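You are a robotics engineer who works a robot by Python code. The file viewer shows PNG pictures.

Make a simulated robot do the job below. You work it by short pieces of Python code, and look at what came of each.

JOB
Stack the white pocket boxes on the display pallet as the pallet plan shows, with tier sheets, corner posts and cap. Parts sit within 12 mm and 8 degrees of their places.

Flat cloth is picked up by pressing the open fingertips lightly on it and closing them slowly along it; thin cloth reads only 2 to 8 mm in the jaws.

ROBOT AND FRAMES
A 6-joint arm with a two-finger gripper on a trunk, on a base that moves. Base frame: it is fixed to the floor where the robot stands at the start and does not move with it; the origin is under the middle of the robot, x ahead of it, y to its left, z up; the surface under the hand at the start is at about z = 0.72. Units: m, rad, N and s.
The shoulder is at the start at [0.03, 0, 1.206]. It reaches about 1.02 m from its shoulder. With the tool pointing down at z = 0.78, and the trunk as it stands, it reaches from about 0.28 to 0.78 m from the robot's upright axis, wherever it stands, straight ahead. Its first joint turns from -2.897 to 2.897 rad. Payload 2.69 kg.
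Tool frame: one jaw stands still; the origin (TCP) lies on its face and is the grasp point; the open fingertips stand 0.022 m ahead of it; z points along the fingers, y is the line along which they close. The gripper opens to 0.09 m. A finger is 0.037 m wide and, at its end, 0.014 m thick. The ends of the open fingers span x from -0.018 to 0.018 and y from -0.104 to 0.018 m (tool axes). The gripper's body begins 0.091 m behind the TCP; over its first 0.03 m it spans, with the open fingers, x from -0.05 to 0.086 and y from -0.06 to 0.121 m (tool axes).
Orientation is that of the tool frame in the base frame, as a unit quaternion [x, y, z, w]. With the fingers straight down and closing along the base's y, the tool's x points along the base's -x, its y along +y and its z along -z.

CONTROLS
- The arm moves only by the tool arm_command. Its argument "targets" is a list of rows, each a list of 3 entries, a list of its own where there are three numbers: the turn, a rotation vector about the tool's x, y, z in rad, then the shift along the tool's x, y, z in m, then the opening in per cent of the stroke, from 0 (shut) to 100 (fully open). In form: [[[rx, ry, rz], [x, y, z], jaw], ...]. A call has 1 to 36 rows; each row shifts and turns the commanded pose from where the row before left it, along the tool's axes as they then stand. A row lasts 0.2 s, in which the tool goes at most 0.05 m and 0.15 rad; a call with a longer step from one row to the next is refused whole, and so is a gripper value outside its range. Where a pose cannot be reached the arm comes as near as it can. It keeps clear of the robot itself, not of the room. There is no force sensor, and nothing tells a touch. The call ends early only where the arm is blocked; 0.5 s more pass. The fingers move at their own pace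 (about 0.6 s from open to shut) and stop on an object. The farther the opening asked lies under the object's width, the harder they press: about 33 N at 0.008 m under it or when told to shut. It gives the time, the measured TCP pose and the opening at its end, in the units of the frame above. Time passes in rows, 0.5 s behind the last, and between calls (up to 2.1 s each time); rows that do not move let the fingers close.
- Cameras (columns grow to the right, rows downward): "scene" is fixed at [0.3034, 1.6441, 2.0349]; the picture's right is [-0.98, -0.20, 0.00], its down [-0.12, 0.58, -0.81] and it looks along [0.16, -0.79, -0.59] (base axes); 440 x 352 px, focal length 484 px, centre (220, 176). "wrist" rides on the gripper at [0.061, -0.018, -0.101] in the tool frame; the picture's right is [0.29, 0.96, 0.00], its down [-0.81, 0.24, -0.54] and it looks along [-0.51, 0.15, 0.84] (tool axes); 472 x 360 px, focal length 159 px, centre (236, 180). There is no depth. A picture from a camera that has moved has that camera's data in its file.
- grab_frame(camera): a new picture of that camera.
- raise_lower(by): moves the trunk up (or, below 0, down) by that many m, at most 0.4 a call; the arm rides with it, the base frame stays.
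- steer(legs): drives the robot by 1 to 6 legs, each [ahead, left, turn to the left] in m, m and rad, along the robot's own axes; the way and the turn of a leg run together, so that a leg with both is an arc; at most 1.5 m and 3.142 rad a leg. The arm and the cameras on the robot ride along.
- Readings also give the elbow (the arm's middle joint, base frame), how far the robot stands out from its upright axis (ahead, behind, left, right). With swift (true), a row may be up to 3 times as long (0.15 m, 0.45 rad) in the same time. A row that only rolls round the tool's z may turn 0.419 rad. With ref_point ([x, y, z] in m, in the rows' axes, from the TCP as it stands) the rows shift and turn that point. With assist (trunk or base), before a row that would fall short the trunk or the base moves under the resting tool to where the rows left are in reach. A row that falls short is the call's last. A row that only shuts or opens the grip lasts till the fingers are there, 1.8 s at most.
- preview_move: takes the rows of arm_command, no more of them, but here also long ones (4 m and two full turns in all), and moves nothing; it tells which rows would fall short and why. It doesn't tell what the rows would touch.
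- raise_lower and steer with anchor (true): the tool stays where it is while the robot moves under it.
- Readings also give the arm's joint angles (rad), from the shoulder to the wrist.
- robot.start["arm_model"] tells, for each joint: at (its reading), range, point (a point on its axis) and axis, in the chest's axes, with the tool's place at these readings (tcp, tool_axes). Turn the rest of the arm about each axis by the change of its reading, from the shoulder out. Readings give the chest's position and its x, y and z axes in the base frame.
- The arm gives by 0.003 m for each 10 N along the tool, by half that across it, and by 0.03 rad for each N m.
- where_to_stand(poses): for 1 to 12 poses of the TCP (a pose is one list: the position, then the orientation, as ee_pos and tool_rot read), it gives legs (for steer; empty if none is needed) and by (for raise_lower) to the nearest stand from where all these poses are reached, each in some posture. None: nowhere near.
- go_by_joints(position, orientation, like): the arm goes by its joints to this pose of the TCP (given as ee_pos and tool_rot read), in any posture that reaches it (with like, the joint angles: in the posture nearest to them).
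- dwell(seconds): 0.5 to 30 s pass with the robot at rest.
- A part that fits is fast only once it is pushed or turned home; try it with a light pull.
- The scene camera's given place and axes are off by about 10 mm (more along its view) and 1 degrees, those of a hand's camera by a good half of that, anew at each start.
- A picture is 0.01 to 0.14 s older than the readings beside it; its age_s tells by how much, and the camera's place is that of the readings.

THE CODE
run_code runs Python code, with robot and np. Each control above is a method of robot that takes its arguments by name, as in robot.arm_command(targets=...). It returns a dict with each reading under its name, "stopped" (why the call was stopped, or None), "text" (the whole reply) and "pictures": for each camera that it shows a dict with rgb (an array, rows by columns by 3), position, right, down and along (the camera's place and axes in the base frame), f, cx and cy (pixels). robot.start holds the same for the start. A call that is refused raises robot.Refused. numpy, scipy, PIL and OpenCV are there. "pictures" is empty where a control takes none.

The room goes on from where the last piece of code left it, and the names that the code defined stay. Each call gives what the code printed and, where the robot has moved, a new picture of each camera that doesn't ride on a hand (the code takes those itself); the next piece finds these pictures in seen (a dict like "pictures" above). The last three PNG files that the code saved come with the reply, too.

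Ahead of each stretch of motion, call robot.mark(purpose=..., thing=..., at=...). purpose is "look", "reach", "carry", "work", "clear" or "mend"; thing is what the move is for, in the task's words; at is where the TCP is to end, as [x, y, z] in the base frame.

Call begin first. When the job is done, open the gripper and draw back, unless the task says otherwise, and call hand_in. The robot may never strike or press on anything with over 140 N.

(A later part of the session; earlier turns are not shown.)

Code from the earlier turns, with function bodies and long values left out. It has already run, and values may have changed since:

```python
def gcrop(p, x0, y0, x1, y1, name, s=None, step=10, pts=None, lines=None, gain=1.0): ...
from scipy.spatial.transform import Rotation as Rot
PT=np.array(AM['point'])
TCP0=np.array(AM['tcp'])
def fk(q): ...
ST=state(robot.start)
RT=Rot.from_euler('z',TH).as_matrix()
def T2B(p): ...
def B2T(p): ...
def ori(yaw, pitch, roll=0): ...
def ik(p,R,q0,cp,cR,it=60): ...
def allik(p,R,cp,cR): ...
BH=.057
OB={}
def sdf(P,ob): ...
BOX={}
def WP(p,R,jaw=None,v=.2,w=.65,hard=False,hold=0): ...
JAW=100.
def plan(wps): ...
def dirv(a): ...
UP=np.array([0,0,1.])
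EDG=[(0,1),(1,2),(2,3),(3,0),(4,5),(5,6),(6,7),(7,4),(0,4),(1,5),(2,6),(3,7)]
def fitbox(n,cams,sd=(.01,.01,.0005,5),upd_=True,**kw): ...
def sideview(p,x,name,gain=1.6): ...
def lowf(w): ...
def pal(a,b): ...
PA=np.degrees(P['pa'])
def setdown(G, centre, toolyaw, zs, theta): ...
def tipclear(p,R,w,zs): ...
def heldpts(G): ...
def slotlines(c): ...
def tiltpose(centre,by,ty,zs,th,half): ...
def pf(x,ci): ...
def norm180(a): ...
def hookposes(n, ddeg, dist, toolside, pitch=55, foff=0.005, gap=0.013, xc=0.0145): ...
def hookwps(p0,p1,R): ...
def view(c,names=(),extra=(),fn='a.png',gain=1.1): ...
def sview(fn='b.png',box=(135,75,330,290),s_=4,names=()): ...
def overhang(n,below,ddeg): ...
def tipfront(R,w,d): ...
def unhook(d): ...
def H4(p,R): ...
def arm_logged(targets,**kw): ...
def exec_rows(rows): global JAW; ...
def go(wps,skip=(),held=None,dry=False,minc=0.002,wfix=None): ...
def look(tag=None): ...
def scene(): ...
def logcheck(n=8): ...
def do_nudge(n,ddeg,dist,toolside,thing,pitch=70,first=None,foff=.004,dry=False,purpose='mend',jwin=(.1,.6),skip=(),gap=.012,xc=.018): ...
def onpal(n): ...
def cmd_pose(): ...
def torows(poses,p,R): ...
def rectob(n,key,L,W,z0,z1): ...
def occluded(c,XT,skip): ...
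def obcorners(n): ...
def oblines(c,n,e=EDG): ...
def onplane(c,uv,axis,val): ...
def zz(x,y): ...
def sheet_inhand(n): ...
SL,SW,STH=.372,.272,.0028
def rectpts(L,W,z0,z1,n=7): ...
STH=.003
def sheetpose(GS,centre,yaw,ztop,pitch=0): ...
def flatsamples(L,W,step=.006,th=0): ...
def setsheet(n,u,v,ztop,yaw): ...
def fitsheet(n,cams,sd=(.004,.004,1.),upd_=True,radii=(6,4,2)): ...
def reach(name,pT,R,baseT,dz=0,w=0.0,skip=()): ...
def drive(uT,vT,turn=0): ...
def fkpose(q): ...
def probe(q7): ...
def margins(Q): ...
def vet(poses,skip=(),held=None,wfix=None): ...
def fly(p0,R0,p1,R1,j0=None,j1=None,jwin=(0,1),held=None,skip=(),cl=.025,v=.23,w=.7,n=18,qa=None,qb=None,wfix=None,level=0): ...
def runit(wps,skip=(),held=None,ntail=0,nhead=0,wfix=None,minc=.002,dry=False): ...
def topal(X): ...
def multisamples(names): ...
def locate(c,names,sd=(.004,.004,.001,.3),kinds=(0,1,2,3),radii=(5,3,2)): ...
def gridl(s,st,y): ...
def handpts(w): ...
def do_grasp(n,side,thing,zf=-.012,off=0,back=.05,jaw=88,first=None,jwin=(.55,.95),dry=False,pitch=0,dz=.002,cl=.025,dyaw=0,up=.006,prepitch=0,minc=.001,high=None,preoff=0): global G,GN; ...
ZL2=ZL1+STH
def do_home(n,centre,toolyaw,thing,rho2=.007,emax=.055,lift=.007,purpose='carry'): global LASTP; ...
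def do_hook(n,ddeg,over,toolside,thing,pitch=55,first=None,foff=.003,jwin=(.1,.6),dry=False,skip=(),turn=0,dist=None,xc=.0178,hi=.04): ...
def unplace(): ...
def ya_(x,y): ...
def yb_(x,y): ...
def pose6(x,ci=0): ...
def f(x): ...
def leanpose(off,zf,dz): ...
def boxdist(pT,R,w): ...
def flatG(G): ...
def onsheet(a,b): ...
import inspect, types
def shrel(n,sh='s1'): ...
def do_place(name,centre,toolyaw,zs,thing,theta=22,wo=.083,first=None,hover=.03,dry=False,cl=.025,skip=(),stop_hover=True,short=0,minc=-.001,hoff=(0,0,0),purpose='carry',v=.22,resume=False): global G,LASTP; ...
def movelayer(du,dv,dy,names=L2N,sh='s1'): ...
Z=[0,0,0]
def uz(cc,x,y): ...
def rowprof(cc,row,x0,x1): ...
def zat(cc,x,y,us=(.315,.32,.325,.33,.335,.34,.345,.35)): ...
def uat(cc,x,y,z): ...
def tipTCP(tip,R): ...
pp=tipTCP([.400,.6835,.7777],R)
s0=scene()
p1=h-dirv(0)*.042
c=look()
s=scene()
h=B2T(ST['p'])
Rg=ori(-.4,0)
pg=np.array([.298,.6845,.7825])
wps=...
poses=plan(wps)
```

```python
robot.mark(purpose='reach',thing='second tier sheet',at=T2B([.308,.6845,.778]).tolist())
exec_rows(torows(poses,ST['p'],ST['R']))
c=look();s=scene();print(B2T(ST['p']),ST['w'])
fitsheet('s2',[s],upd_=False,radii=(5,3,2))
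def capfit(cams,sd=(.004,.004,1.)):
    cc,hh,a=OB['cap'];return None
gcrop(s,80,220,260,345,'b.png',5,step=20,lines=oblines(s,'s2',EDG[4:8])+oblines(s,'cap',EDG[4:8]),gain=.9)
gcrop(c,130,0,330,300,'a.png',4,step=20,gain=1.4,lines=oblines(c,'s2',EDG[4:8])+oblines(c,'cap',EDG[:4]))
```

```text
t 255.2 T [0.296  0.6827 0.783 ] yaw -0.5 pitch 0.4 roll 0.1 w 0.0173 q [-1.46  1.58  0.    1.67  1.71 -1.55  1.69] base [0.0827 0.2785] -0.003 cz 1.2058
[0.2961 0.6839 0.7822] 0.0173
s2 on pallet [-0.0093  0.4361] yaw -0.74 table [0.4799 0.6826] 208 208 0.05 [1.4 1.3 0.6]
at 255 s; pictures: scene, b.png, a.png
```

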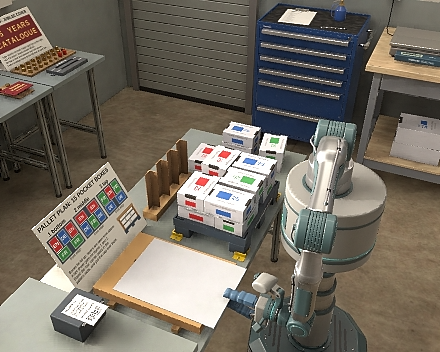

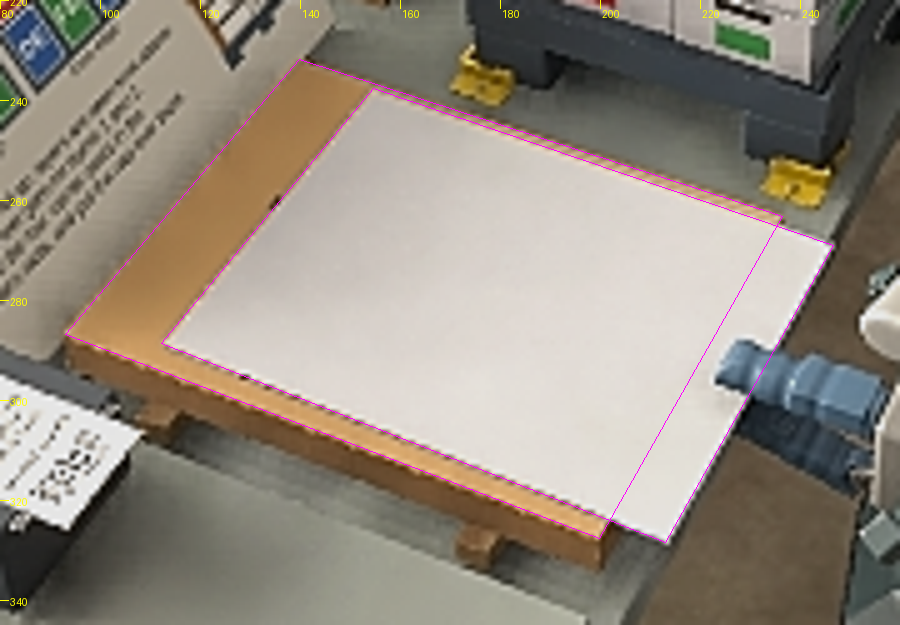

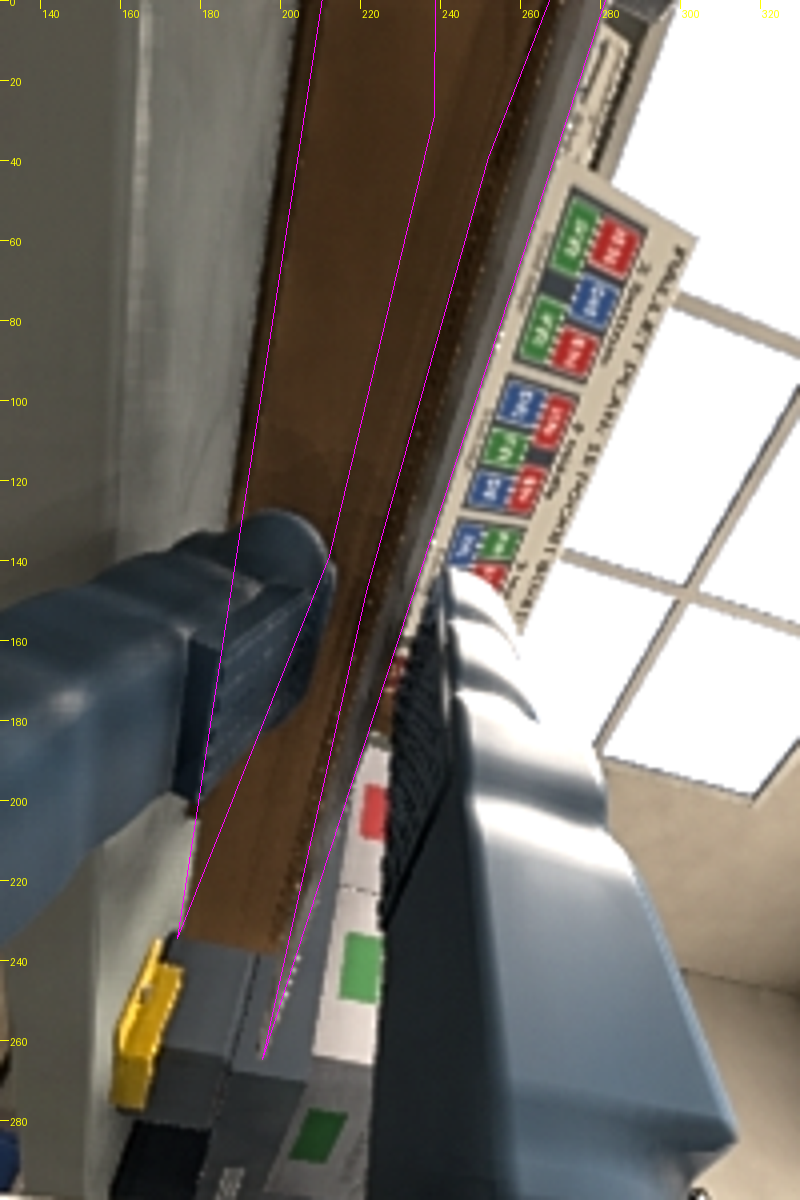

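```python
pg=np.array([.3085,.6840,.7780])
poses=plan([WP([.304,.684,.7808],Rg,15,v=.04),WP(pg,Rg,11,v=.03,hard=True)]);vet(poses)
exec_rows(torows(poses,ST['p'],ST['R'])+[[Z,Z,0]])
c=look();s=scene();print(B2T(ST['p']),ST['w'])
fitsheet('s2',[s],upd_=False,radii=(5,3,2))
gcrop(c,130,0,330,300,'a.png',3,step=20,gain=1.4,lines=oblines(c,'s2',EDG[4:8]))
```

```text
rows 2 dq 0.02 margin 0.28 near [(0.0, 's2', 'fix', 1), (0.001, 'cap', 'mov', 1), (0.028, 'table', 'mov', 1), (0.078, 'battens', 'mov', 1)] 
t 256.3 T [0.3086 0.6845 0.7783] yaw -0.1 pitch -0.1 roll -0.1 w 0.0035 q [-1.43  1.6   0.    1.66  1.67 -1.56  1.69] base [0.0827 0.2785] -0.003 cz 1.2058
[0.3091 0.6842 0.7773] 0.0035
s2 on pallet [-0.0092  0.4362] yaw -0.70 table [0.4801 0.6826] 210 210 0.05 [1.4 1.3 0.6]
at 256 s; pictures: scene, a.png
```

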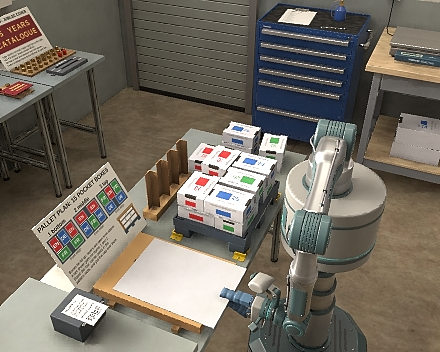

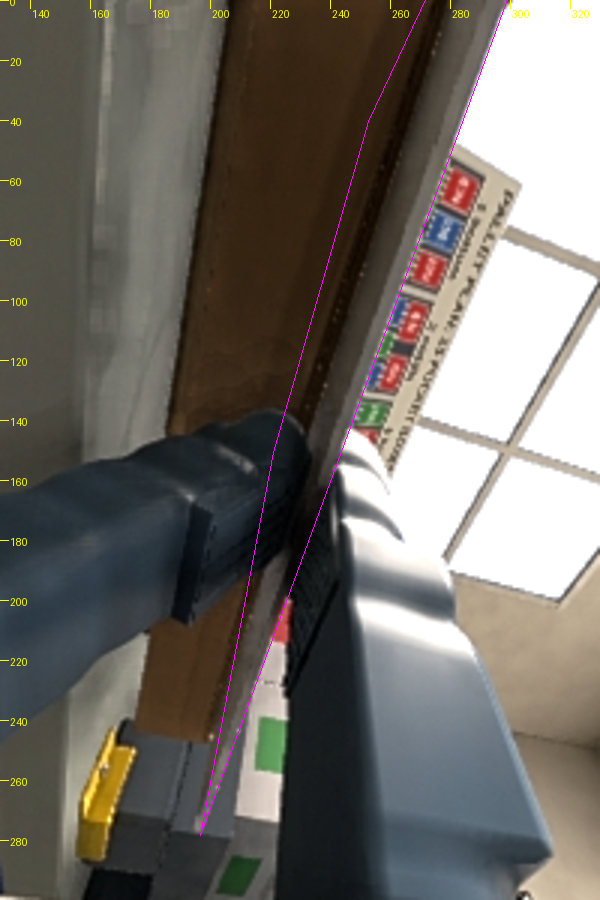

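```python
setsheet('s2',.4805,.6828,.7775,-.25);GS=sheet_inhand('s2');print(GS)
del OB['s2']
ZL3=ZL2+BH+STH   # top of sheet 2
HS=rectpts(SL,SW,0,-STH,n=9)@GS[0].T+GS[1]
bc=.2115+(SL/2-GS[1][2])-SL/2;print('centre b',bc,ZL3)
ps_,Rs_=sheetpose(GS,pal(0,bc),PA-90,ZL3+.0015);print(ps_,topal(T2B(ps_)))
h=B2T(ST['p']);first=[WP(h+[-.004,0,.03],ST['R'],0,v=.1)]
w1=first+fly(h+[-.004,0,.03],ST['R'],ps_+UP*.03+[0,.008,0],Rs_,0,held=HS,wfix=.0035,v=.2,w=.5,cl=.035,level=4)
poses=plan(w1);vet(poses[2:],held=HS,wfix=.0035)
for p,R,j in poses: print(np.round(B2T(p),3),np.round(np.degrees(np.arccos(R[2,1])),1),end='; ')
print(robot.preview_move(targets=torows(poses,ST['p'],ST['R'])[:36])['text'])
```

```text
(array([[-0.0036,  1.    , -0.0019],
       [-0.0017,  0.0019,  1.    ],
       [ 1.    ,  0.0036,  0.0017]]), array([-0.0013, -0.0001,  0.1714]))
centre b 0.04009300445888184 0.925188897710974
[0.4917 0.458  0.9265] [0.0006 0.2115]
fly viol 0.000; rows 18 dq 0.16 margin 0.04 near [(0.024, 'L2fl', 'mov', 17), (0.026, 'L2bl', 'mov', 17), (0.03, 'L2bl', 'HELD', 3), (0.031, 'L2br', 'HELD', 17)] 
[0.308 0.684 0.787] 0.1; [0.309 0.685 0.81 ] 0.1; [0.318 0.686 0.842] 0.2; [0.331 0.684 0.878] 0.2; [0.346 0.676 0.913] 0.2; [0.36  0.662 0.942] 0.2; [0.372 0.645 0.96 ] 0.2; [0.38  0.629 0.969] 0.2; [0.386 0.614 0.972] 0.2; [0.392 0.599 0.972] 0.2; [0.399 0.586 0.97 ] 0.1; [0.406 0.572 0.968] 0.1; [0.416 0.559 0.967] 0.1; [0.427 0.545 0.966] 0.2; [0.439 0.531 0.965] 0.2; [0.452 0.517 0.965] 0.2; [0.465 0.502 0.964] 0.2; [0.477 0.488 0.962] 0.2; [0.487 0.473 0.958] 0.1; [0.492 0.466 0.956] 0.1; every row is in reach
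at 256 s; pictures: scene
```

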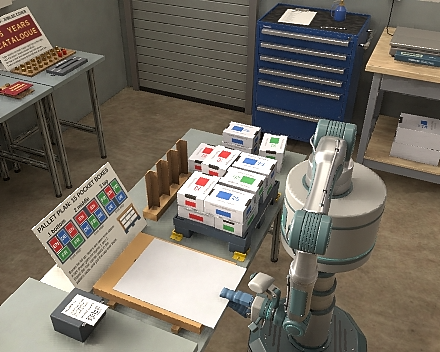

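```python
robot.mark(purpose='carry',thing='second tier sheet onto layer 2',at=T2B(ps_).tolist())
exec_rows(torows(poses,ST['p'],ST['R']))
c=look();s=scene();print(B2T(ST['p']),ST['w'])
cen=B2T(ST['p']+ST['R']@GS[1]);Rb=RT.T@ST['R']@GS[0];ya=np.degrees(np.arctan2(Rb[1,0],Rb[0,0]));print(cen,ya,Rb[2])
setsheet('s2',cen[0],cen[1],cen[2],ya);fitsheet('s2',[s],upd_=False,radii=(5,3,2))
gcrop(s,135,110,300,260,'b.png',6,step=20,lines=oblines(s,'s2',EDG[4:8]),gain=.9)
view(c,['L2fl','L2bl'],oblines(c,'s2',EDG[4:8]),gain=1.3)
for n in('L2fl','L2bl'): fitbox(n,[c],sd=(.003,.003,.001,1),upd_=False,radii=(5,3,2))
```

```text
t 260.7 T [0.4928 0.4661 0.9551] yaw -89.2 pitch 0.0 roll -0.3 w 0.0029 q [-0.6   1.25  0.    1.55  2.36 -1.82  1.33] base [0.0827 0.2785] -0.003 cz 1.2061
[0.4928 0.4655 0.9554] 0.0029
[0.4937 0.2941 0.9552] -89.49293207737776 [-0.0021 -0.0041  1.    ]
s2 on pallet [0.0024 0.0465] yaw -89.96 table [0.4947 0.293 ] 136 138 0.06 [1.9 3.1 0.9]
L2fl [0.4399 0.3713 0.8652 0.1282] change [ 2.4 -1.4  0.4 -0.6] 34 / 34 med 0.07 sd [3.8 4.5 3.  2.4]
L2bl [ 0.5738  0.3506  0.864  90.8397] change [ 0.   0.2 -0.8 -0. ] 55 / 59 med 0.18 sd [3.  2.3 0.6 2.3]
at 261 s; pictures: scene, b.png, a.png
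```

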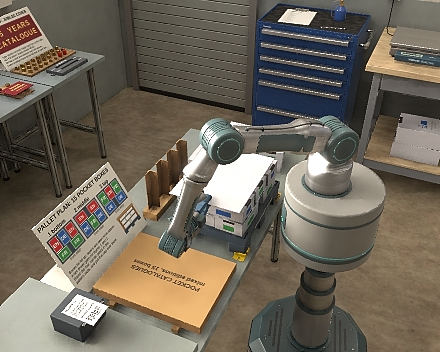

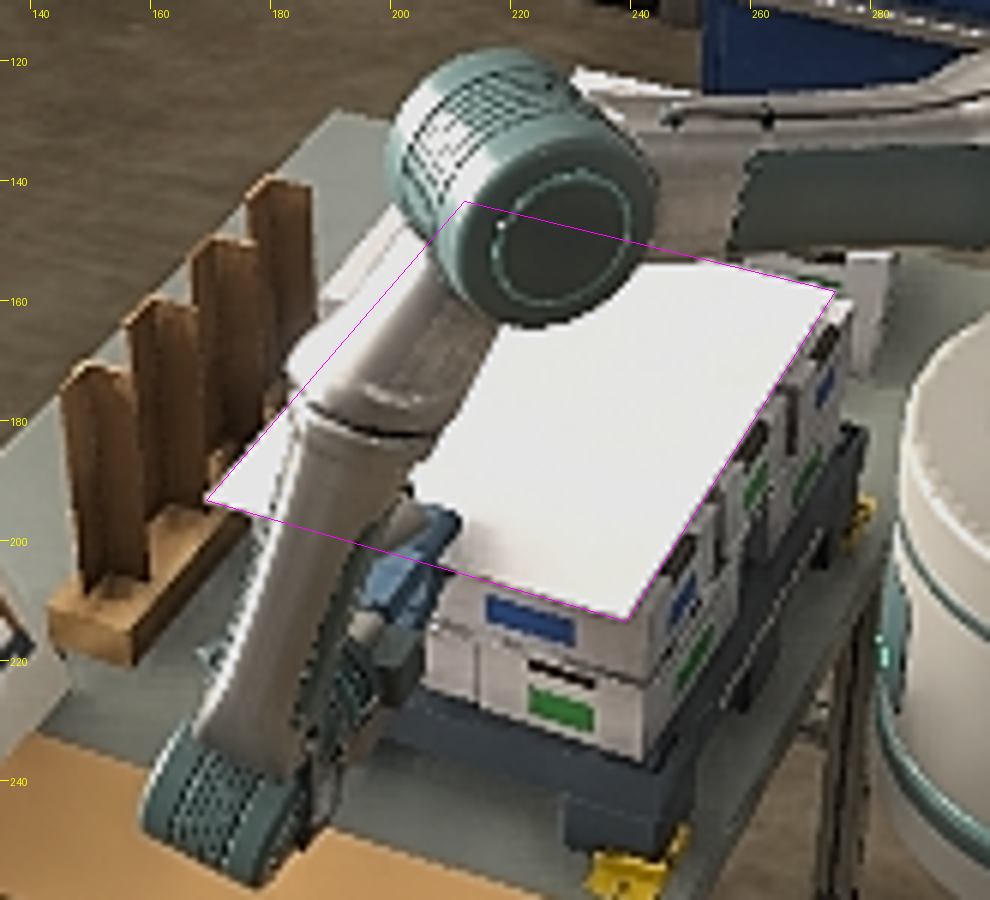

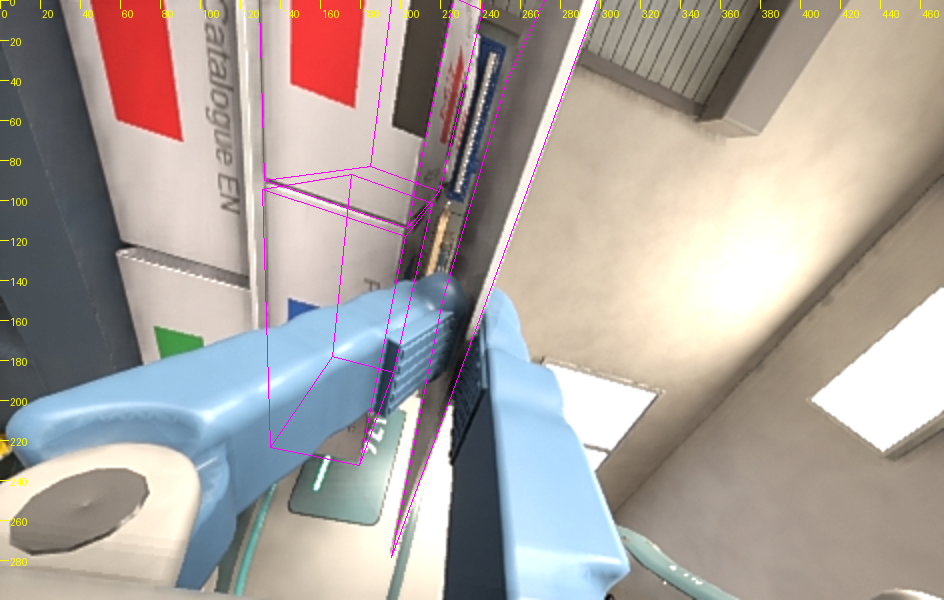

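```python
del OB['s2']
ps_,Rs_=sheetpose(GS,pal(-.0006,bc),PA-90,ZL3+.0005)
robot.mark(purpose='carry',thing='second tier sheet onto layer 2',at=T2B(ps_).tolist())
poses=plan([WP(ps_+[0,.002,.01],Rs_,0,v=.08),WP(ps_,Rs_,0,v=.04,hard=True)]);vet(poses,wfix=.0035)
exec_rows(torows(poses,ST['p'],ST['R'])+[[Z,Z,0],[Z,Z,14.]])
c=look();s=scene();print(B2T(ST['p']),ST['w'])
cen=B2T(ST['p']+ST['R']@GS[1]);Rb=RT.T@ST['R']@GS[0];ya=np.degrees(np.arctan2(Rb[1,0],Rb[0,0]));print(topal(T2B(cen)),ya-PA)
setsheet('s2',cen[0],cen[1],ZL3,ya);fitsheet('s2',[s],upd_=False,radii=(4,3,2))
gcrop(s,135,110,300,260,'b.png',6,step=20,lines=oblines(s,'s2',EDG[4:8]),gain=.9)
view(c,['L2fl','L2bl'],oblines(c,'s2',EDG[4:8]),gain=1.3)
```

```text
rows 4 dq 0.02 margin 0.04 near [(0.005, 'L2fl', 'mov', 3), (0.011, 'L2bl', 'mov', 3), (0.039, 's1', 'mov', 3), (0.044, 'L1fl', 'mov', 3)] 
t 262.2 T [0.4906 0.4592 0.9266] yaw -89.2 pitch -0.4 roll -0.3 w 0.013 q [-0.59  1.31  0.    1.52  2.36 -1.8   1.35] base [0.0827 0.2785] -0.003 cz 1.2061
[0.4905 0.4585 0.9266] 0.013
[-0.0008  0.0406] -89.86023360711194
s2 on pallet [-0.0008  0.0415] yaw -89.78 table [0.4917 0.288 ] 127 128 0.04 [1.9 3.3 0.9]
at 262 s; pictures: scene, b.png, a.png
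```

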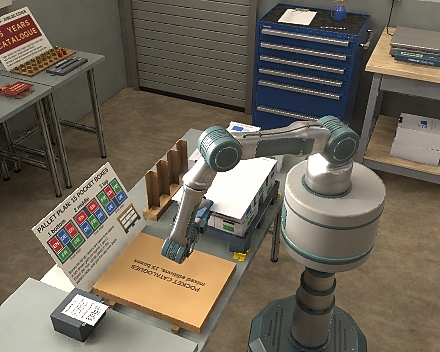

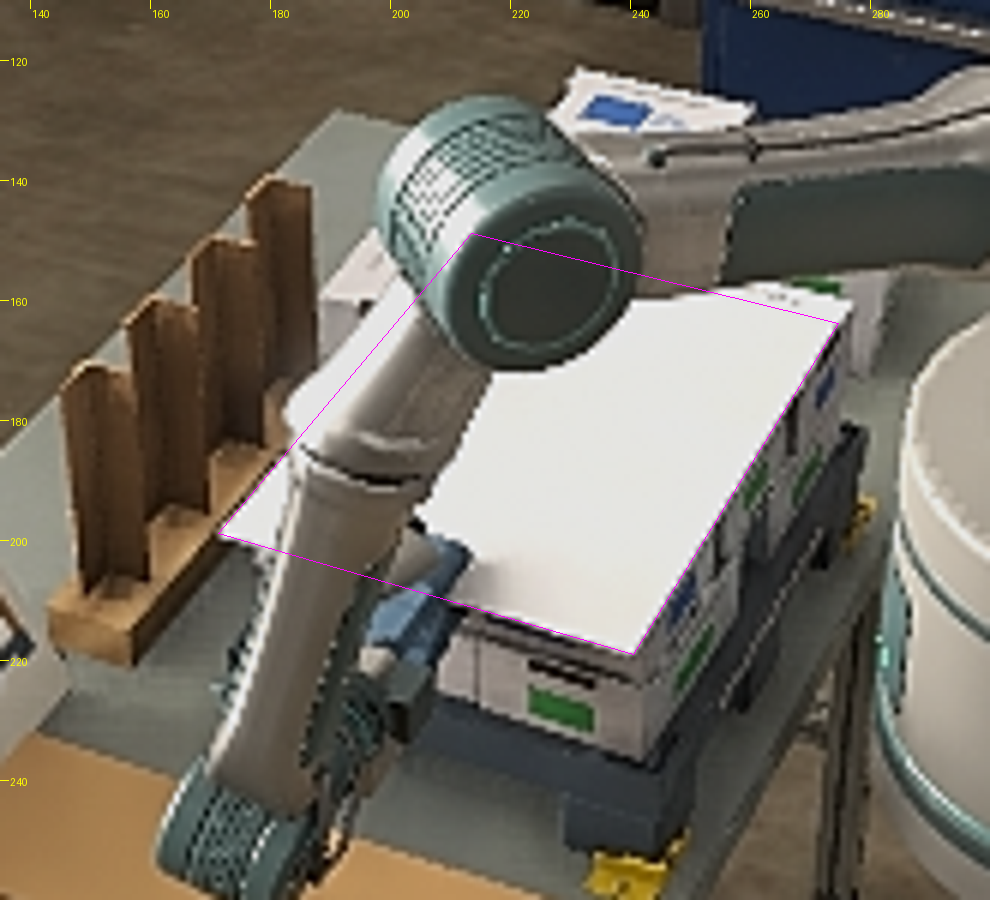

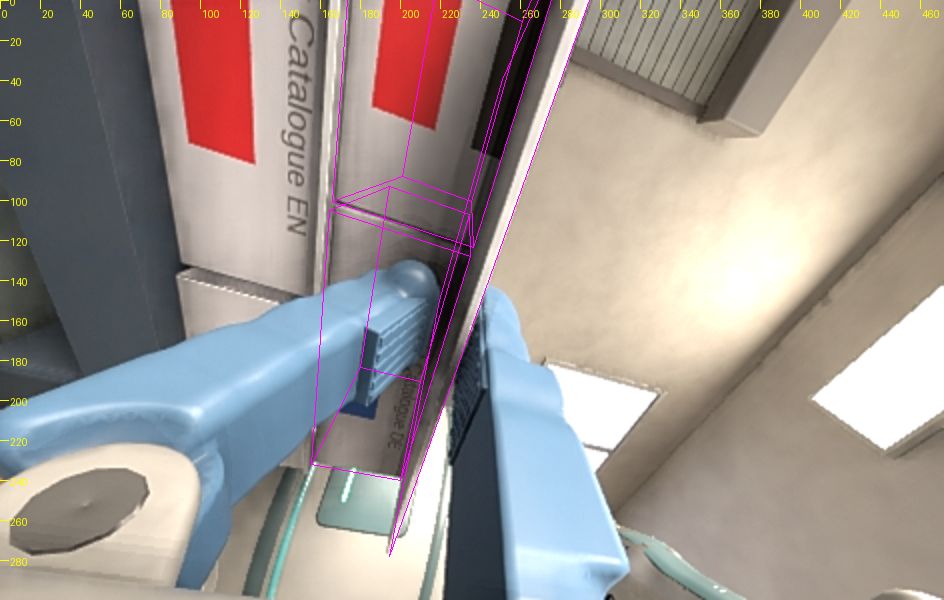

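```python
ty=PA-90;Rp=ori(ty,25);a0=-.0008
def PB(a,b,z): return np.r_[pal(a,b),z]
pend=PB(a0,.186+.022+.0005,.9257)
robot.mark(purpose='carry',thing='second tier sheet: push it home',at=T2B(pend).tolist())
wps=[WP(PB(a0,.222,.931),ori(ty,2),18,v=.08),WP(PB(a0,.245,.934),ori(ty,11),24,v=.1),WP(PB(a0,.263,.931),ori(ty,22),28,v=.1),WP(PB(a0,.262,.9257),Rp,28,v=.06,hard=True)]
poses=plan(wps);vet(poses)
for p,R_,j in poses:
    P_,lab=handpts(j*.0009);X=(P_@R_.T+p)@RT;m=np.array(lab)!='fix';print(topal(p),round(B2T(p)[2],4),round(j),'mov %.4f'%sdf(X[m],OB['s2']).min(),'fix %.4f'%sdf(X[~m],OB['s2']).min())
poses=plan(wps+[WP(PB(a0,.25,.9257),Rp,28,v=.06),WP(pend+[0,.003,0],Rp,28,v=.05)]);ok,cc=vet(poses,skip=('s2',))
assert ok
exec_rows(torows(poses,ST['p'],ST['R']))
c=look();s=scene();print(topal(ST['p']),B2T(ST['p']))
setsheet('s2',*pal(a0,topal(ST['p'])[1]-.022-.186),ZL3,ty);fitsheet('s2',[s],upd_=False,radii=(4,3,2));fitsheet('s2',[c],upd_=False,radii=(5,3,2))
gcrop(s,135,110,300,260,'b.png',6,step=20,lines=oblines(s,'s2',EDG[4:8]),gain=.9)
view(c,['L2fl','L2bl'],oblines(c,'s2',EDG[4:8])+oblines(c,'s1',EDG[4:8])+slotlines(c),gain=1.0)
```

```text
rows 5 dq 0.10 margin 0.08 near [(0.003, 's2', 'fix', 0), (0.011, 'L2fl', 'mov', 0), (0.016, 'L2bl', 'mov', 0), (0.034, 's1', 'mov', 0)] 
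[-0.0007  0.2196] 0.9292 17 mov 0.0074 fix 0.0032
[-0.0008  0.2362] 0.9328 22 mov 0.0112 fix 0.0047
[-0.0008  0.251 ] 0.933 25 mov 0.0230 fix 0.0038
[-0.0008  0.2594] 0.9289 27 mov 0.0365 fix 0.0124
[-0.0008  0.262 ] 0.9257 28 mov 0.0425 fix 0.0163
rows 11 dq 0.10 margin 0.08 near [(0.01, 'L2fl', 'fix', 10), (0.015, 'L2bl', 'fix', 10), (0.02, 's1', 'mov', 10), (0.025, 'L1fl', 'mov', 10)] 
t 264.7 T [0.4898 0.458  0.9244] yaw -89.7 pitch 24.9 roll 0.3 w 0.0251 q [-0.56  1.07  0.    1.72  2.44 -1.39  1.33] base [0.0827 0.2785] -0.003 cz 1.2061
[-0.0009  0.2112] [0.4902 0.4577 0.9244]
s2 on pallet [-0.0006  0.0019] yaw -89.77 table [0.4922 0.2484] 146 149 0.05 [2.1 2.7 1. ]
s2 on pallet [0.0014 0.0117] yaw -88.37 table [0.4941 0.2582] 27 27 0.22 [4.4 3.  2.3]
at 265 s; pictures: scene, b.png, a.png
```

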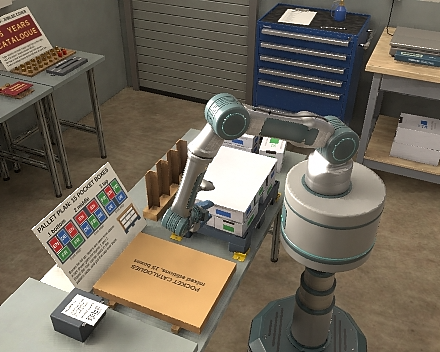

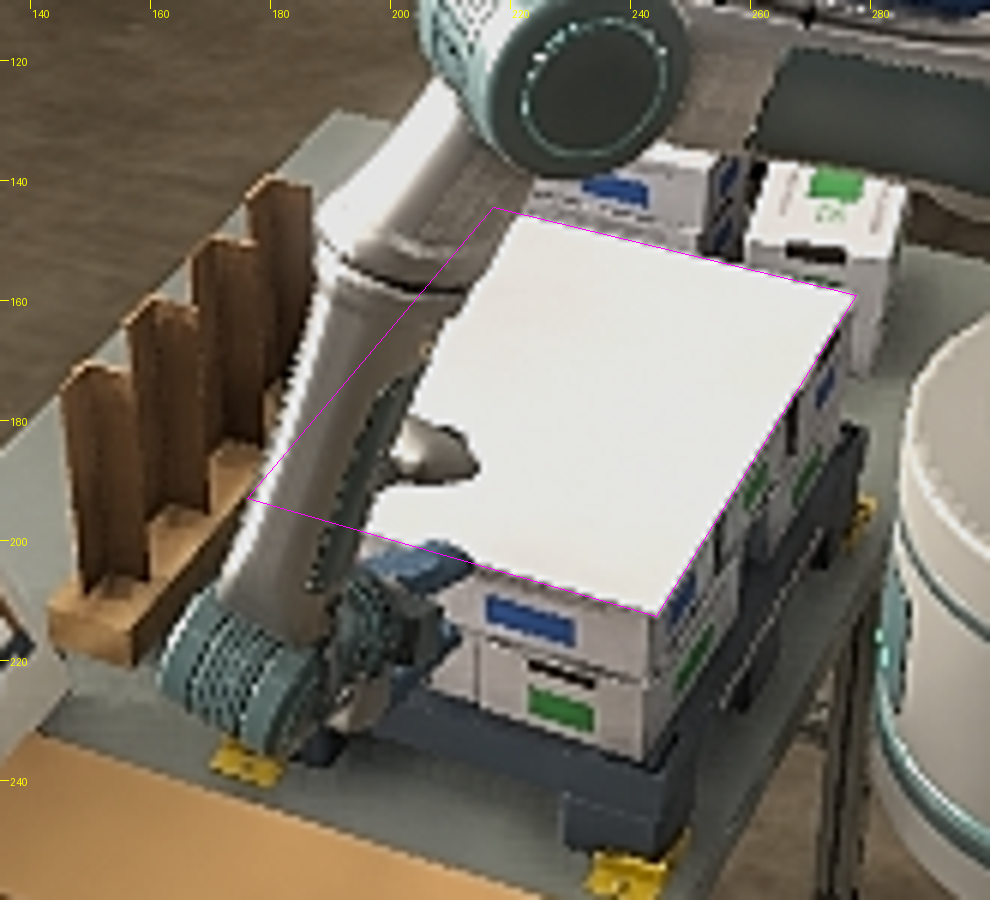

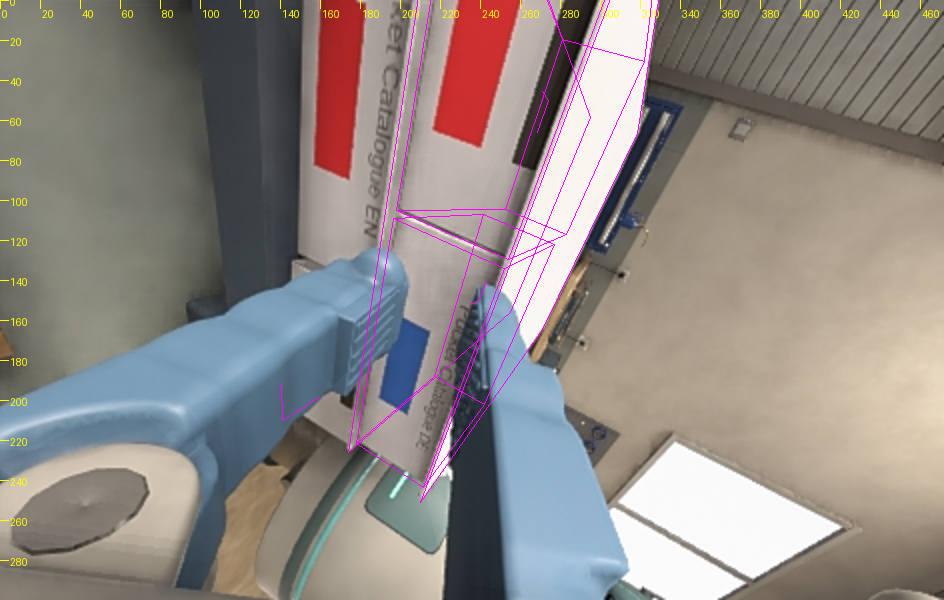

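```python
h=B2T(ST['p']);p1=h+dirv(ty)*.002
exec_rows(torows(plan([WP(p1,ST['R'],JAW,v=.02)]),ST['p'],ST['R']))
c=look();s=scene();print(topal(ST['p']))
fitsheet('s2',[s],radii=(4,3,2))
gcrop(c,160,0,340,260,'a.png',4,step=20,lines=oblines(c,'s2',EDG[4:8]),gain=.9)
for n in ('g1','g0','b1','b0','r0'): print(n,BOX[n])
```

```text
t 265.2 T [0.4899 0.4575 0.9252] yaw -89.6 pitch 25.0 roll 0.4 w 0.0251 q [-0.56  1.07  0.    1.73  2.43 -1.39  1.33] base [0.0827 0.2785] -0.003 cz 1.2061
[-0.0013  0.2104]
s2 on pallet [-0.0008  0.0002] yaw -89.97 table [0.492  0.2467] 147 149 0.05 [2.1 2.7 1. ]
g1 [  0.4582  -0.1931   0.7758 100.8602]
g0 [  0.4638  -0.1943   0.7187 101.1201]
b1 [ 0.6382 -0.2433  0.7758  0.4593]
b0 [ 0.6399 -0.2394  0.7187 -0.0512]
r0 [ 0.7462 -0.0597  0.7187 92.2981]
at 265 s; pictures: scene, a.png
```

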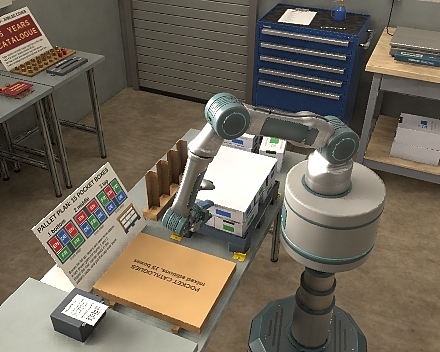

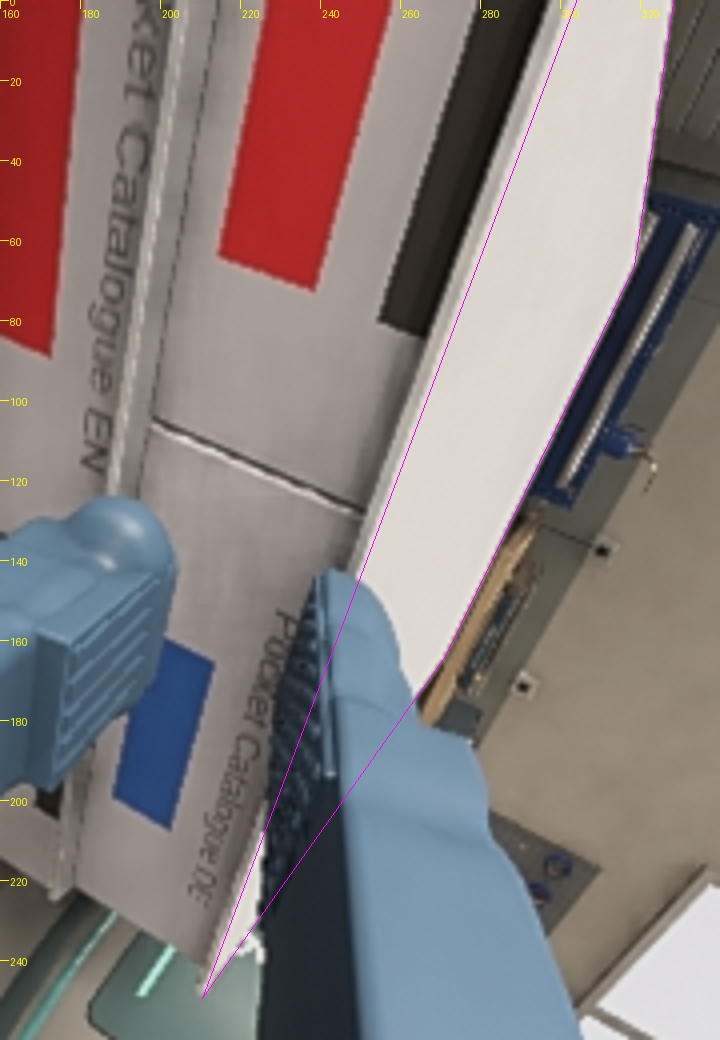

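```python
setsheet('s2',*pal(-.0008,.001),ZL3,PA-90)
Gend=(np.array([[0,1,0],[0,0,1],[1,0,0.]]),np.array([0,-.057,.0675]));Glong=(np.array([[1,0,0],[0,0,1],[0,-1,0.]]),np.array([0,-.057,.047]))
def placepose(Gx,a,b,theta,wo,ty=PA):
    centre=pal(a,b);ps_,Rs_,half,by=setdown(Gx,centre,ty,ZL3,theta);return ps_-dirv(ty)*.025,Rs_
PO={}
for n,b in(('bl',.126),('bm',0),('br',-.126)):
    p,R=placepose(Gend,.0575,b,22,.083);PO['put '+n]=(p,R);PO['hov '+n]=(p+UP*.06,R)
for n,b in(('fl',.103),('fr',-.103)):
    p,R=placepose(Glong,-.08,b,27,.075);PO['put '+n]=(p,R);PO['hov '+n]=(p+UP*.04-[.015,0,0],R)
def addg(n,p,yaw): PO['grasp '+n]=(np.array(p),ori(yaw,0));PO['pre '+n]=(np.array(p)-dirv(yaw)*.05+UP*.006,ori(yaw,0))
addg('g1',[.48,-.30,.835],100);addg('g0',[.49,-.354,.778],95);addg('b1',[.64,-.327,.835],90);addg('b0',[.64,-.352,.778],90);addg('r0back',[.785,-.354,.778],90)
Q0={k:None for k in PO}
def marg(p,R,uvz,k=None):
    cp=T2B([uvz[0],uvz[1],1.206+uvz[2]]);q0=Q0.get(k)
    if q0 is None:
        s_=[q for q in allik(T2B(p),R,cp,ST['cR']) if q[5]<0]
        if not s_: return -9
        q=s_[0];Q0[k]=q
    else:
        q,e=ik(T2B(p),R,q0,cp,ST['cR'])
        if e>1e-3: return -9
    return min(margins(q).min(),(q[3]-.35)/3)
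for st in((.08,-.246,0),(.08,-.246,-.1),(.08,-.3,-.1),(.1,-.35,-.1),(.1,-.35,-.2),(.12,-.4,-.1),(.12,-.4,-.2),(.1,-.3,-.2),(.1,-.3,-.27)):
    print(st,{k:round(float(marg(p,R,st,k)),2) for k,(p,R) in PO.items()})
```

```text
Traceback (most recent call last):
  File "code138", line 16, in marg
    s_=[q for q in allik(T2B(p),R,cp,ST['cR']) if q[5]<0]
                   ~~~~~^^^^^^^^^^^^^^^^^^^^^^
  File "code9", line 24, in allik
    q,e=ik(p,R,[-np.arctan2(d[1],d[0]),.6,0,1.8,q5,q6,0],cp,cR)
        ~~^^^^^^^^^^^^^^^^^^^^^^^^^^^^^^^^^^^^^^^^^^^^^^^^^^^^^
  File "code9", line 13, in ik
    t,Rr,pts,axs=fk(q)
                 ~~^^^
  File "code8", line 14, in fk
    Rj=rotm(AX[j],q[j]-Q0[j]); tj=PT[j]-Rj@PT[j]
                       ~~^^^
KeyError: 0
at 265 s; pictures: none, as the robot has not moved
```

```python
am=robot.start['arm_model']; print(am if len(str(am))<2500 else str(am)[:2500])
def gl(co):
    s_=set(co.co_names)
    for k in co.co_consts:
        if isinstance(k,types.CodeType): s_|=gl(k)
    return s_
used={}
for n_,f_ in list(globals().items()):
    if isinstance(f_,types.FunctionType) and f_.__code__.co_filename.startswith('code'):
        for g_ in gl(f_.__code__):
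            if g_ in globals() and not isinstance(globals()[g_],(types.FunctionType,types.ModuleType,type)): used.setdefault(g_,[]).append(n_)
print({k:v[:3] for k,v in used.items()})
```

```text
{'at': [-0.23021, 0.1384, 0.0, 1.93819, -0.00035, 1.06395, 0.23038], 'range': [[-2.86234, 2.86234], [-1.46608, 2.05949], [0.0, 0.0], [0.03491, 2.56563], [-2.86234, 2.86234], [-2.00713, 2.00713], [-3.00197, 3.00197]], 'point': [[0.0277, -0.0004, -0.1724], [0.0274, -0.0005, 0.0007], [0.0434, 0.0033, 0.1213], [0.1191, 0.0211, 0.3972], [0.2398, 0.0493, 0.374], [0.457, 0.1002, 0.2512], [0.4572, 0.1002, 0.1812]], 'axis': [[0.0022, 0.0004, -1.0], [-0.2281, 0.9736, -0.0001], [0.0, 0.0, 0.0], [-0.2281, 0.9736, -0.0001], [0.8528, 0.1998, -0.4825], [-0.2283, 0.9736, -0.0005], [0.0034, 0.0003, -1.0]], 'slides': [False, False, False, False, False, False, False], 'tcp': [0.4578, 0.1003, 0.0132], 'tool_axes': [[-1.0, 0.0, -0.0034], [0.0, 1.0, 0.0003], [0.0034, 0.0003, -1.0]]}
{'robot': ['avg', 'drive', 'gj'], 'PT': ['fk'], 'AX': ['fk'], 'JI': ['fk', 'ik', 'fly'], 'Q0': ['fk', 'marg'], 'TCP0': ['fk'], 'TR0': ['fk'], 'C0': ['res'], 'W0': ['res'], 'keys': ['res'], 'S0': ['res'], 'RT': ['T2B', 'B2T', 'ori'], 'RNG': ['okq', 'reach', 'margins'], 'OB': ['setbox', 'clear', 'vet'], 'BW': ['setbox', 'f', 'boxcorners'], 'BH': ['setbox', 'sync', 'f'], 'BL': ['setbox', 'f', 'boxcorners'], 'ST': ['upd', 'tell', 'snap'], 'PICS': ['snap', 'picam'], 'LOG': ['drive', 'torows', 'look'], 'PAR': ['par', 'solve', 'joint'], 'OBS': ['ob', 'solve', 'joint'], 'x': ['solve', 'edgefit', 'fly'], 'XS': ['sync', 'sview', 'scene'], 'ZP': ['sync', 'pf'], 'P': ['sync', 'joint', 'pal'], 'ZT': ['sync'], 'XW': ['sync', 'wcam'], 'BOX': ['putbox', 'fitbox', 'grasp_pose'], 'JAW': ['plan', 'fly', 'do_hook'], 'ob6': ['f'], 'PATCH': ['boxsamples',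 'adjpts'], 'BS': ['edgefit', 'multisamples'], 'UP': ['swing', 'fly', 'joint'], '_HP': ['hp'], 'HE_R': ['camtcp', 'wcam'], 'HE_t': ['camtcp', 'wcam'], 'FKr': ['fuse'], 'FKo': ['fuse'], 'H0': ['adjpts'], 'BS0': ['adjpts', 'joint'], 'INST': ['joint'], 'g4a': ['joint'], 'g4b': ['joint'], 'EDG': ['heldlines', 'heldpts', 'sview'], 'ct': ['onx', 'sideview'], 'PIV': ['lowf'], 'LOW': ['lowf'], 'LC': ['heldpts', 'do_place'], 'ty': ['pf'], 'by': ['pf'], 'half': ['pf'], 'NP': ['look'], 'CUM': ['look', 'arm_logged', 'cmd_pose'], 'GN': ['do_grasp'], 'G': ['do_grasp', 'do_place'], 'LASTP': ['do_place', 'unplace', 'do_home'], 'DEL': ['do_place'], 'PA': ['onpal', 'fitsheet'], 'STH': ['setsheet'], 'SL': ['setsheet'], 'SW': ['setsheet'], 'SS': ['fitsheet'], 'TIPO': ['do_home'], 'Rb': ['leanpose', 'boxdist'], 'tb': ['leanpose', 'boxdist'], 'SC': ['onsheet'], 'SY': ['onsheet'], 'ZL3': ['placepose'], 'PO': ['addg']}
at 265 s; pictures: none, as the robot has not moved
```

```python
Q0=np.array(am['at']);print(np.abs(np.array(am['point'])-PT).max(),np.abs(np.array(am['tcp'])-TCP0).max())
t_,R_,_,_=fk(ST['q']);print((ST['cp']+ST['cR']@t_-ST['p'])*1000,Rot.from_matrix((ST['cR']@R_).T@ST['R']).as_rotvec())
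QSEED={}
def marg(p,R,uvz,k=None):
    cp=T2B([uvz[0],uvz[1],1.206+uvz[2]]);q0=QSEED.get(k)
    if q0 is None:
        s_=[q for q in allik(T2B(p),R,cp,ST['cR']) if q[5]<0]
        if not s_: return -9
        q=s_[0];QSEED[k]=q
    else:
        q,e=ik(T2B(p),R,q0,cp,ST['cR'])
        if e>1e-3: return -9
    return min(margins(q).min(),(q[3]-.35)/3)
for st in((.08,-.246,0),(.08,-.246,-.1),(.08,-.3,-.1),(.1,-.35,-.1),(.1,-.35,-.2),(.12,-.4,-.1),(.12,-.4,-.2),(.1,-.3,-.2),(.1,-.3,-.27)):
    print(st,{k:round(float(marg(p,R,st,k)),2) for k,(p,R) in PO.items()})
```

```text
0.0 0.0
[-1.5299 -1.9315  2.801 ] [-0.0005 -0.0021 -0.0004]
(0.08, -0.246, 0) {'put bl': 0.37, 'hov bl': 0.37, 'put bm': 0.52, 'hov bm': 0.52, 'put br': 0.3, 'hov br': 0.27, 'put fl': 0.42, 'hov fl': 0.43, 'put fr': 0.27, 'hov fr': 0.25, 'grasp g1': 0.14, 'pre g1': 0.07, 'grasp g0': 0.09, 'pre g0': 0.01, 'grasp b1': 0.13, 'pre b1': 0.09, 'grasp b0': 0.08, 'pre b0': -9.0, 'grasp r0back': -9.0, 'pre r0back': -9.0}
(0.08, -0.246, -0.1) {'put bl': 0.37, 'hov bl': 0.37, 'put bm': 0.52, 'hov bm': 0.52, 'put br': 0.27, 'hov br': 0.29, 'put fl': 0.43, 'hov fl': 0.43, 'put fr': 0.25, 'hov fr': 0.26, 'grasp g1': 0.13, 'pre g1': 0.06, 'grasp g0': 0.1, 'pre g0': 0.03, 'grasp b1': 0.13, 'pre b1': 0.09, 'grasp b0': 0.11, 'pre b0': 0.06, 'grasp r0back': -9.0, 'pre r0back': -9.0}
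(0.08, -0.3, -0.1) {'put bl': 0.29, 'hov bl': 0.28, 'put bm': 0.46, 'hov bm': 0.46, 'put br': 0.42, 'hov br': 0.44, 'put fl': 0.36, 'hov fl': 0.35, 'put fr': 0.41, 'hov fr': 0.42, 'grasp g1': 0.18, 'pre g1': 0.12, 'grasp g0': 0.16, 'pre g0': 0.1, 'grasp b1': 0.16, 'pre b1': 0.13, 'grasp b0': 0.15, 'pre b0': 0.11, 'grasp r0back': -9.0, 'pre r0back': -9.0}
(0.1, -0.35, -0.1) {'put bl': 0.2, 'hov bl': 0.19, 'put bm': 0.41, 'hov bm': 0.4, 'put br': 0.55, 'hov br': 0.55, 'put fl': 0.28, 'hov fl': 0.27, 'put fr': 0.55, 'hov fr': 0.55, 'grasp g1': 0.25, 'pre g1': 0.19, 'grasp g0': 0.23, 'pre g0': 0.18, 'grasp b1': 0.19, 'pre b1': 0.15, 'grasp b0': 0.17, 'pre b0': 0.14, 'grasp r0back': 0.04, 'pre r0back': -9.0}
(0.1, -0.35, -0.2) {'put bl': 0.18, 'hov bl': 0.15, 'put bm': 0.4, 'hov bm': 0.38, 'put br': 0.54, 'hov br': 0.52, 'put fl': 0.26, 'hov fl': 0.24, 'put fr': 0.54, 'hov fr': 0.52, 'grasp g1': 0.19, 'pre g1': 0.14, 'grasp g0': 0.2, 'pre g0': 0.14, 'grasp b1': 0.19, 'pre b1': 0.16, 'grasp b0': 0.17, 'pre b0': 0.14, 'grasp r0back': 0.18, 'pre r0back': 0.11}
(0.12, -0.4, -0.1) {'put bl': 0.06, 'hov bl': 0.03, 'put bm': 0.35, 'hov bm': 0.34, 'put br': 0.51, 'hov br': 0.5, 'put fl': 0.17, 'hov fl': 0.17, 'put fr': 0.5, 'hov fr': 0.49, 'grasp g1': 0.3, 'pre g1': 0.26, 'grasp g0': 0.3, 'pre g0': 0.25, 'grasp b1': 0.21, 'pre b1': 0.18, 'grasp b0': 0.2, 'pre b0': 0.17, 'grasp r0back': 0.16, 'pre r0back': 0.13}
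(0.12, -0.4, -0.2) {'put bl': -0.01, 'hov bl': -9.0, 'put bm': 0.33, 'hov bm': 0.31, 'put br': 0.49, 'hov br': 0.47, 'put fl': 0.14, 'hov fl': 0.12, 'put fr': 0.48, 'hov fr': 0.47, 'grasp g1': 0.24, 'pre g1': 0.2, 'grasp g0': 0.26, 'pre g0': 0.21, 'grasp b1': 0.21, 'pre b1': 0.18, 'grasp b0': 0.2, 'pre b0': 0.17, 'grasp r0back': 0.25, 'pre r0back': 0.19}
(0.1, -0.3, -0.2) {'put bl': 0.28, 'hov bl': 0.26, 'put bm': 0.46, 'hov bm': 0.44, 'put br': 0.45, 'hov br': 0.51, 'put fl': 0.34, 'hov fl': 0.33, 'put fr': 0.45, 'hov fr': 0.49, 'grasp g1': 0.15, 'pre g1': 0.09, 'grasp g0': 0.15, 'pre g0': 0.09, 'grasp b1': 0.16, 'pre b1': 0.12, 'grasp b0': 0.14, 'pre b0': 0.1, 'grasp r0back': 0.11, 'pre r0back': 0.02}
(0.1, -0.3, -0.27) {'put bl': 0.25, 'hov bl': 0.22, 'put bm': 0.43, 'hov bm': 0.41, 'put br': 0.52, 'hov br': 0.54, 'put fl': 0.31, 'hov fl': 0.29, 'put fr': 0.53, 'hov fr': 0.54, 'grasp g1': 0.1, 'pre g1': 0.04, 'grasp g0': 0.11, 'pre g0': 0.05, 'grasp b1': 0.16, 'pre b1': 0.13, 'grasp b0': 0.14, 'pre b0': 0.1, 'grasp r0back': 0.11, 'pre r0back': 0.03}
at 265 s; pictures: none, as the robot has not moved
```

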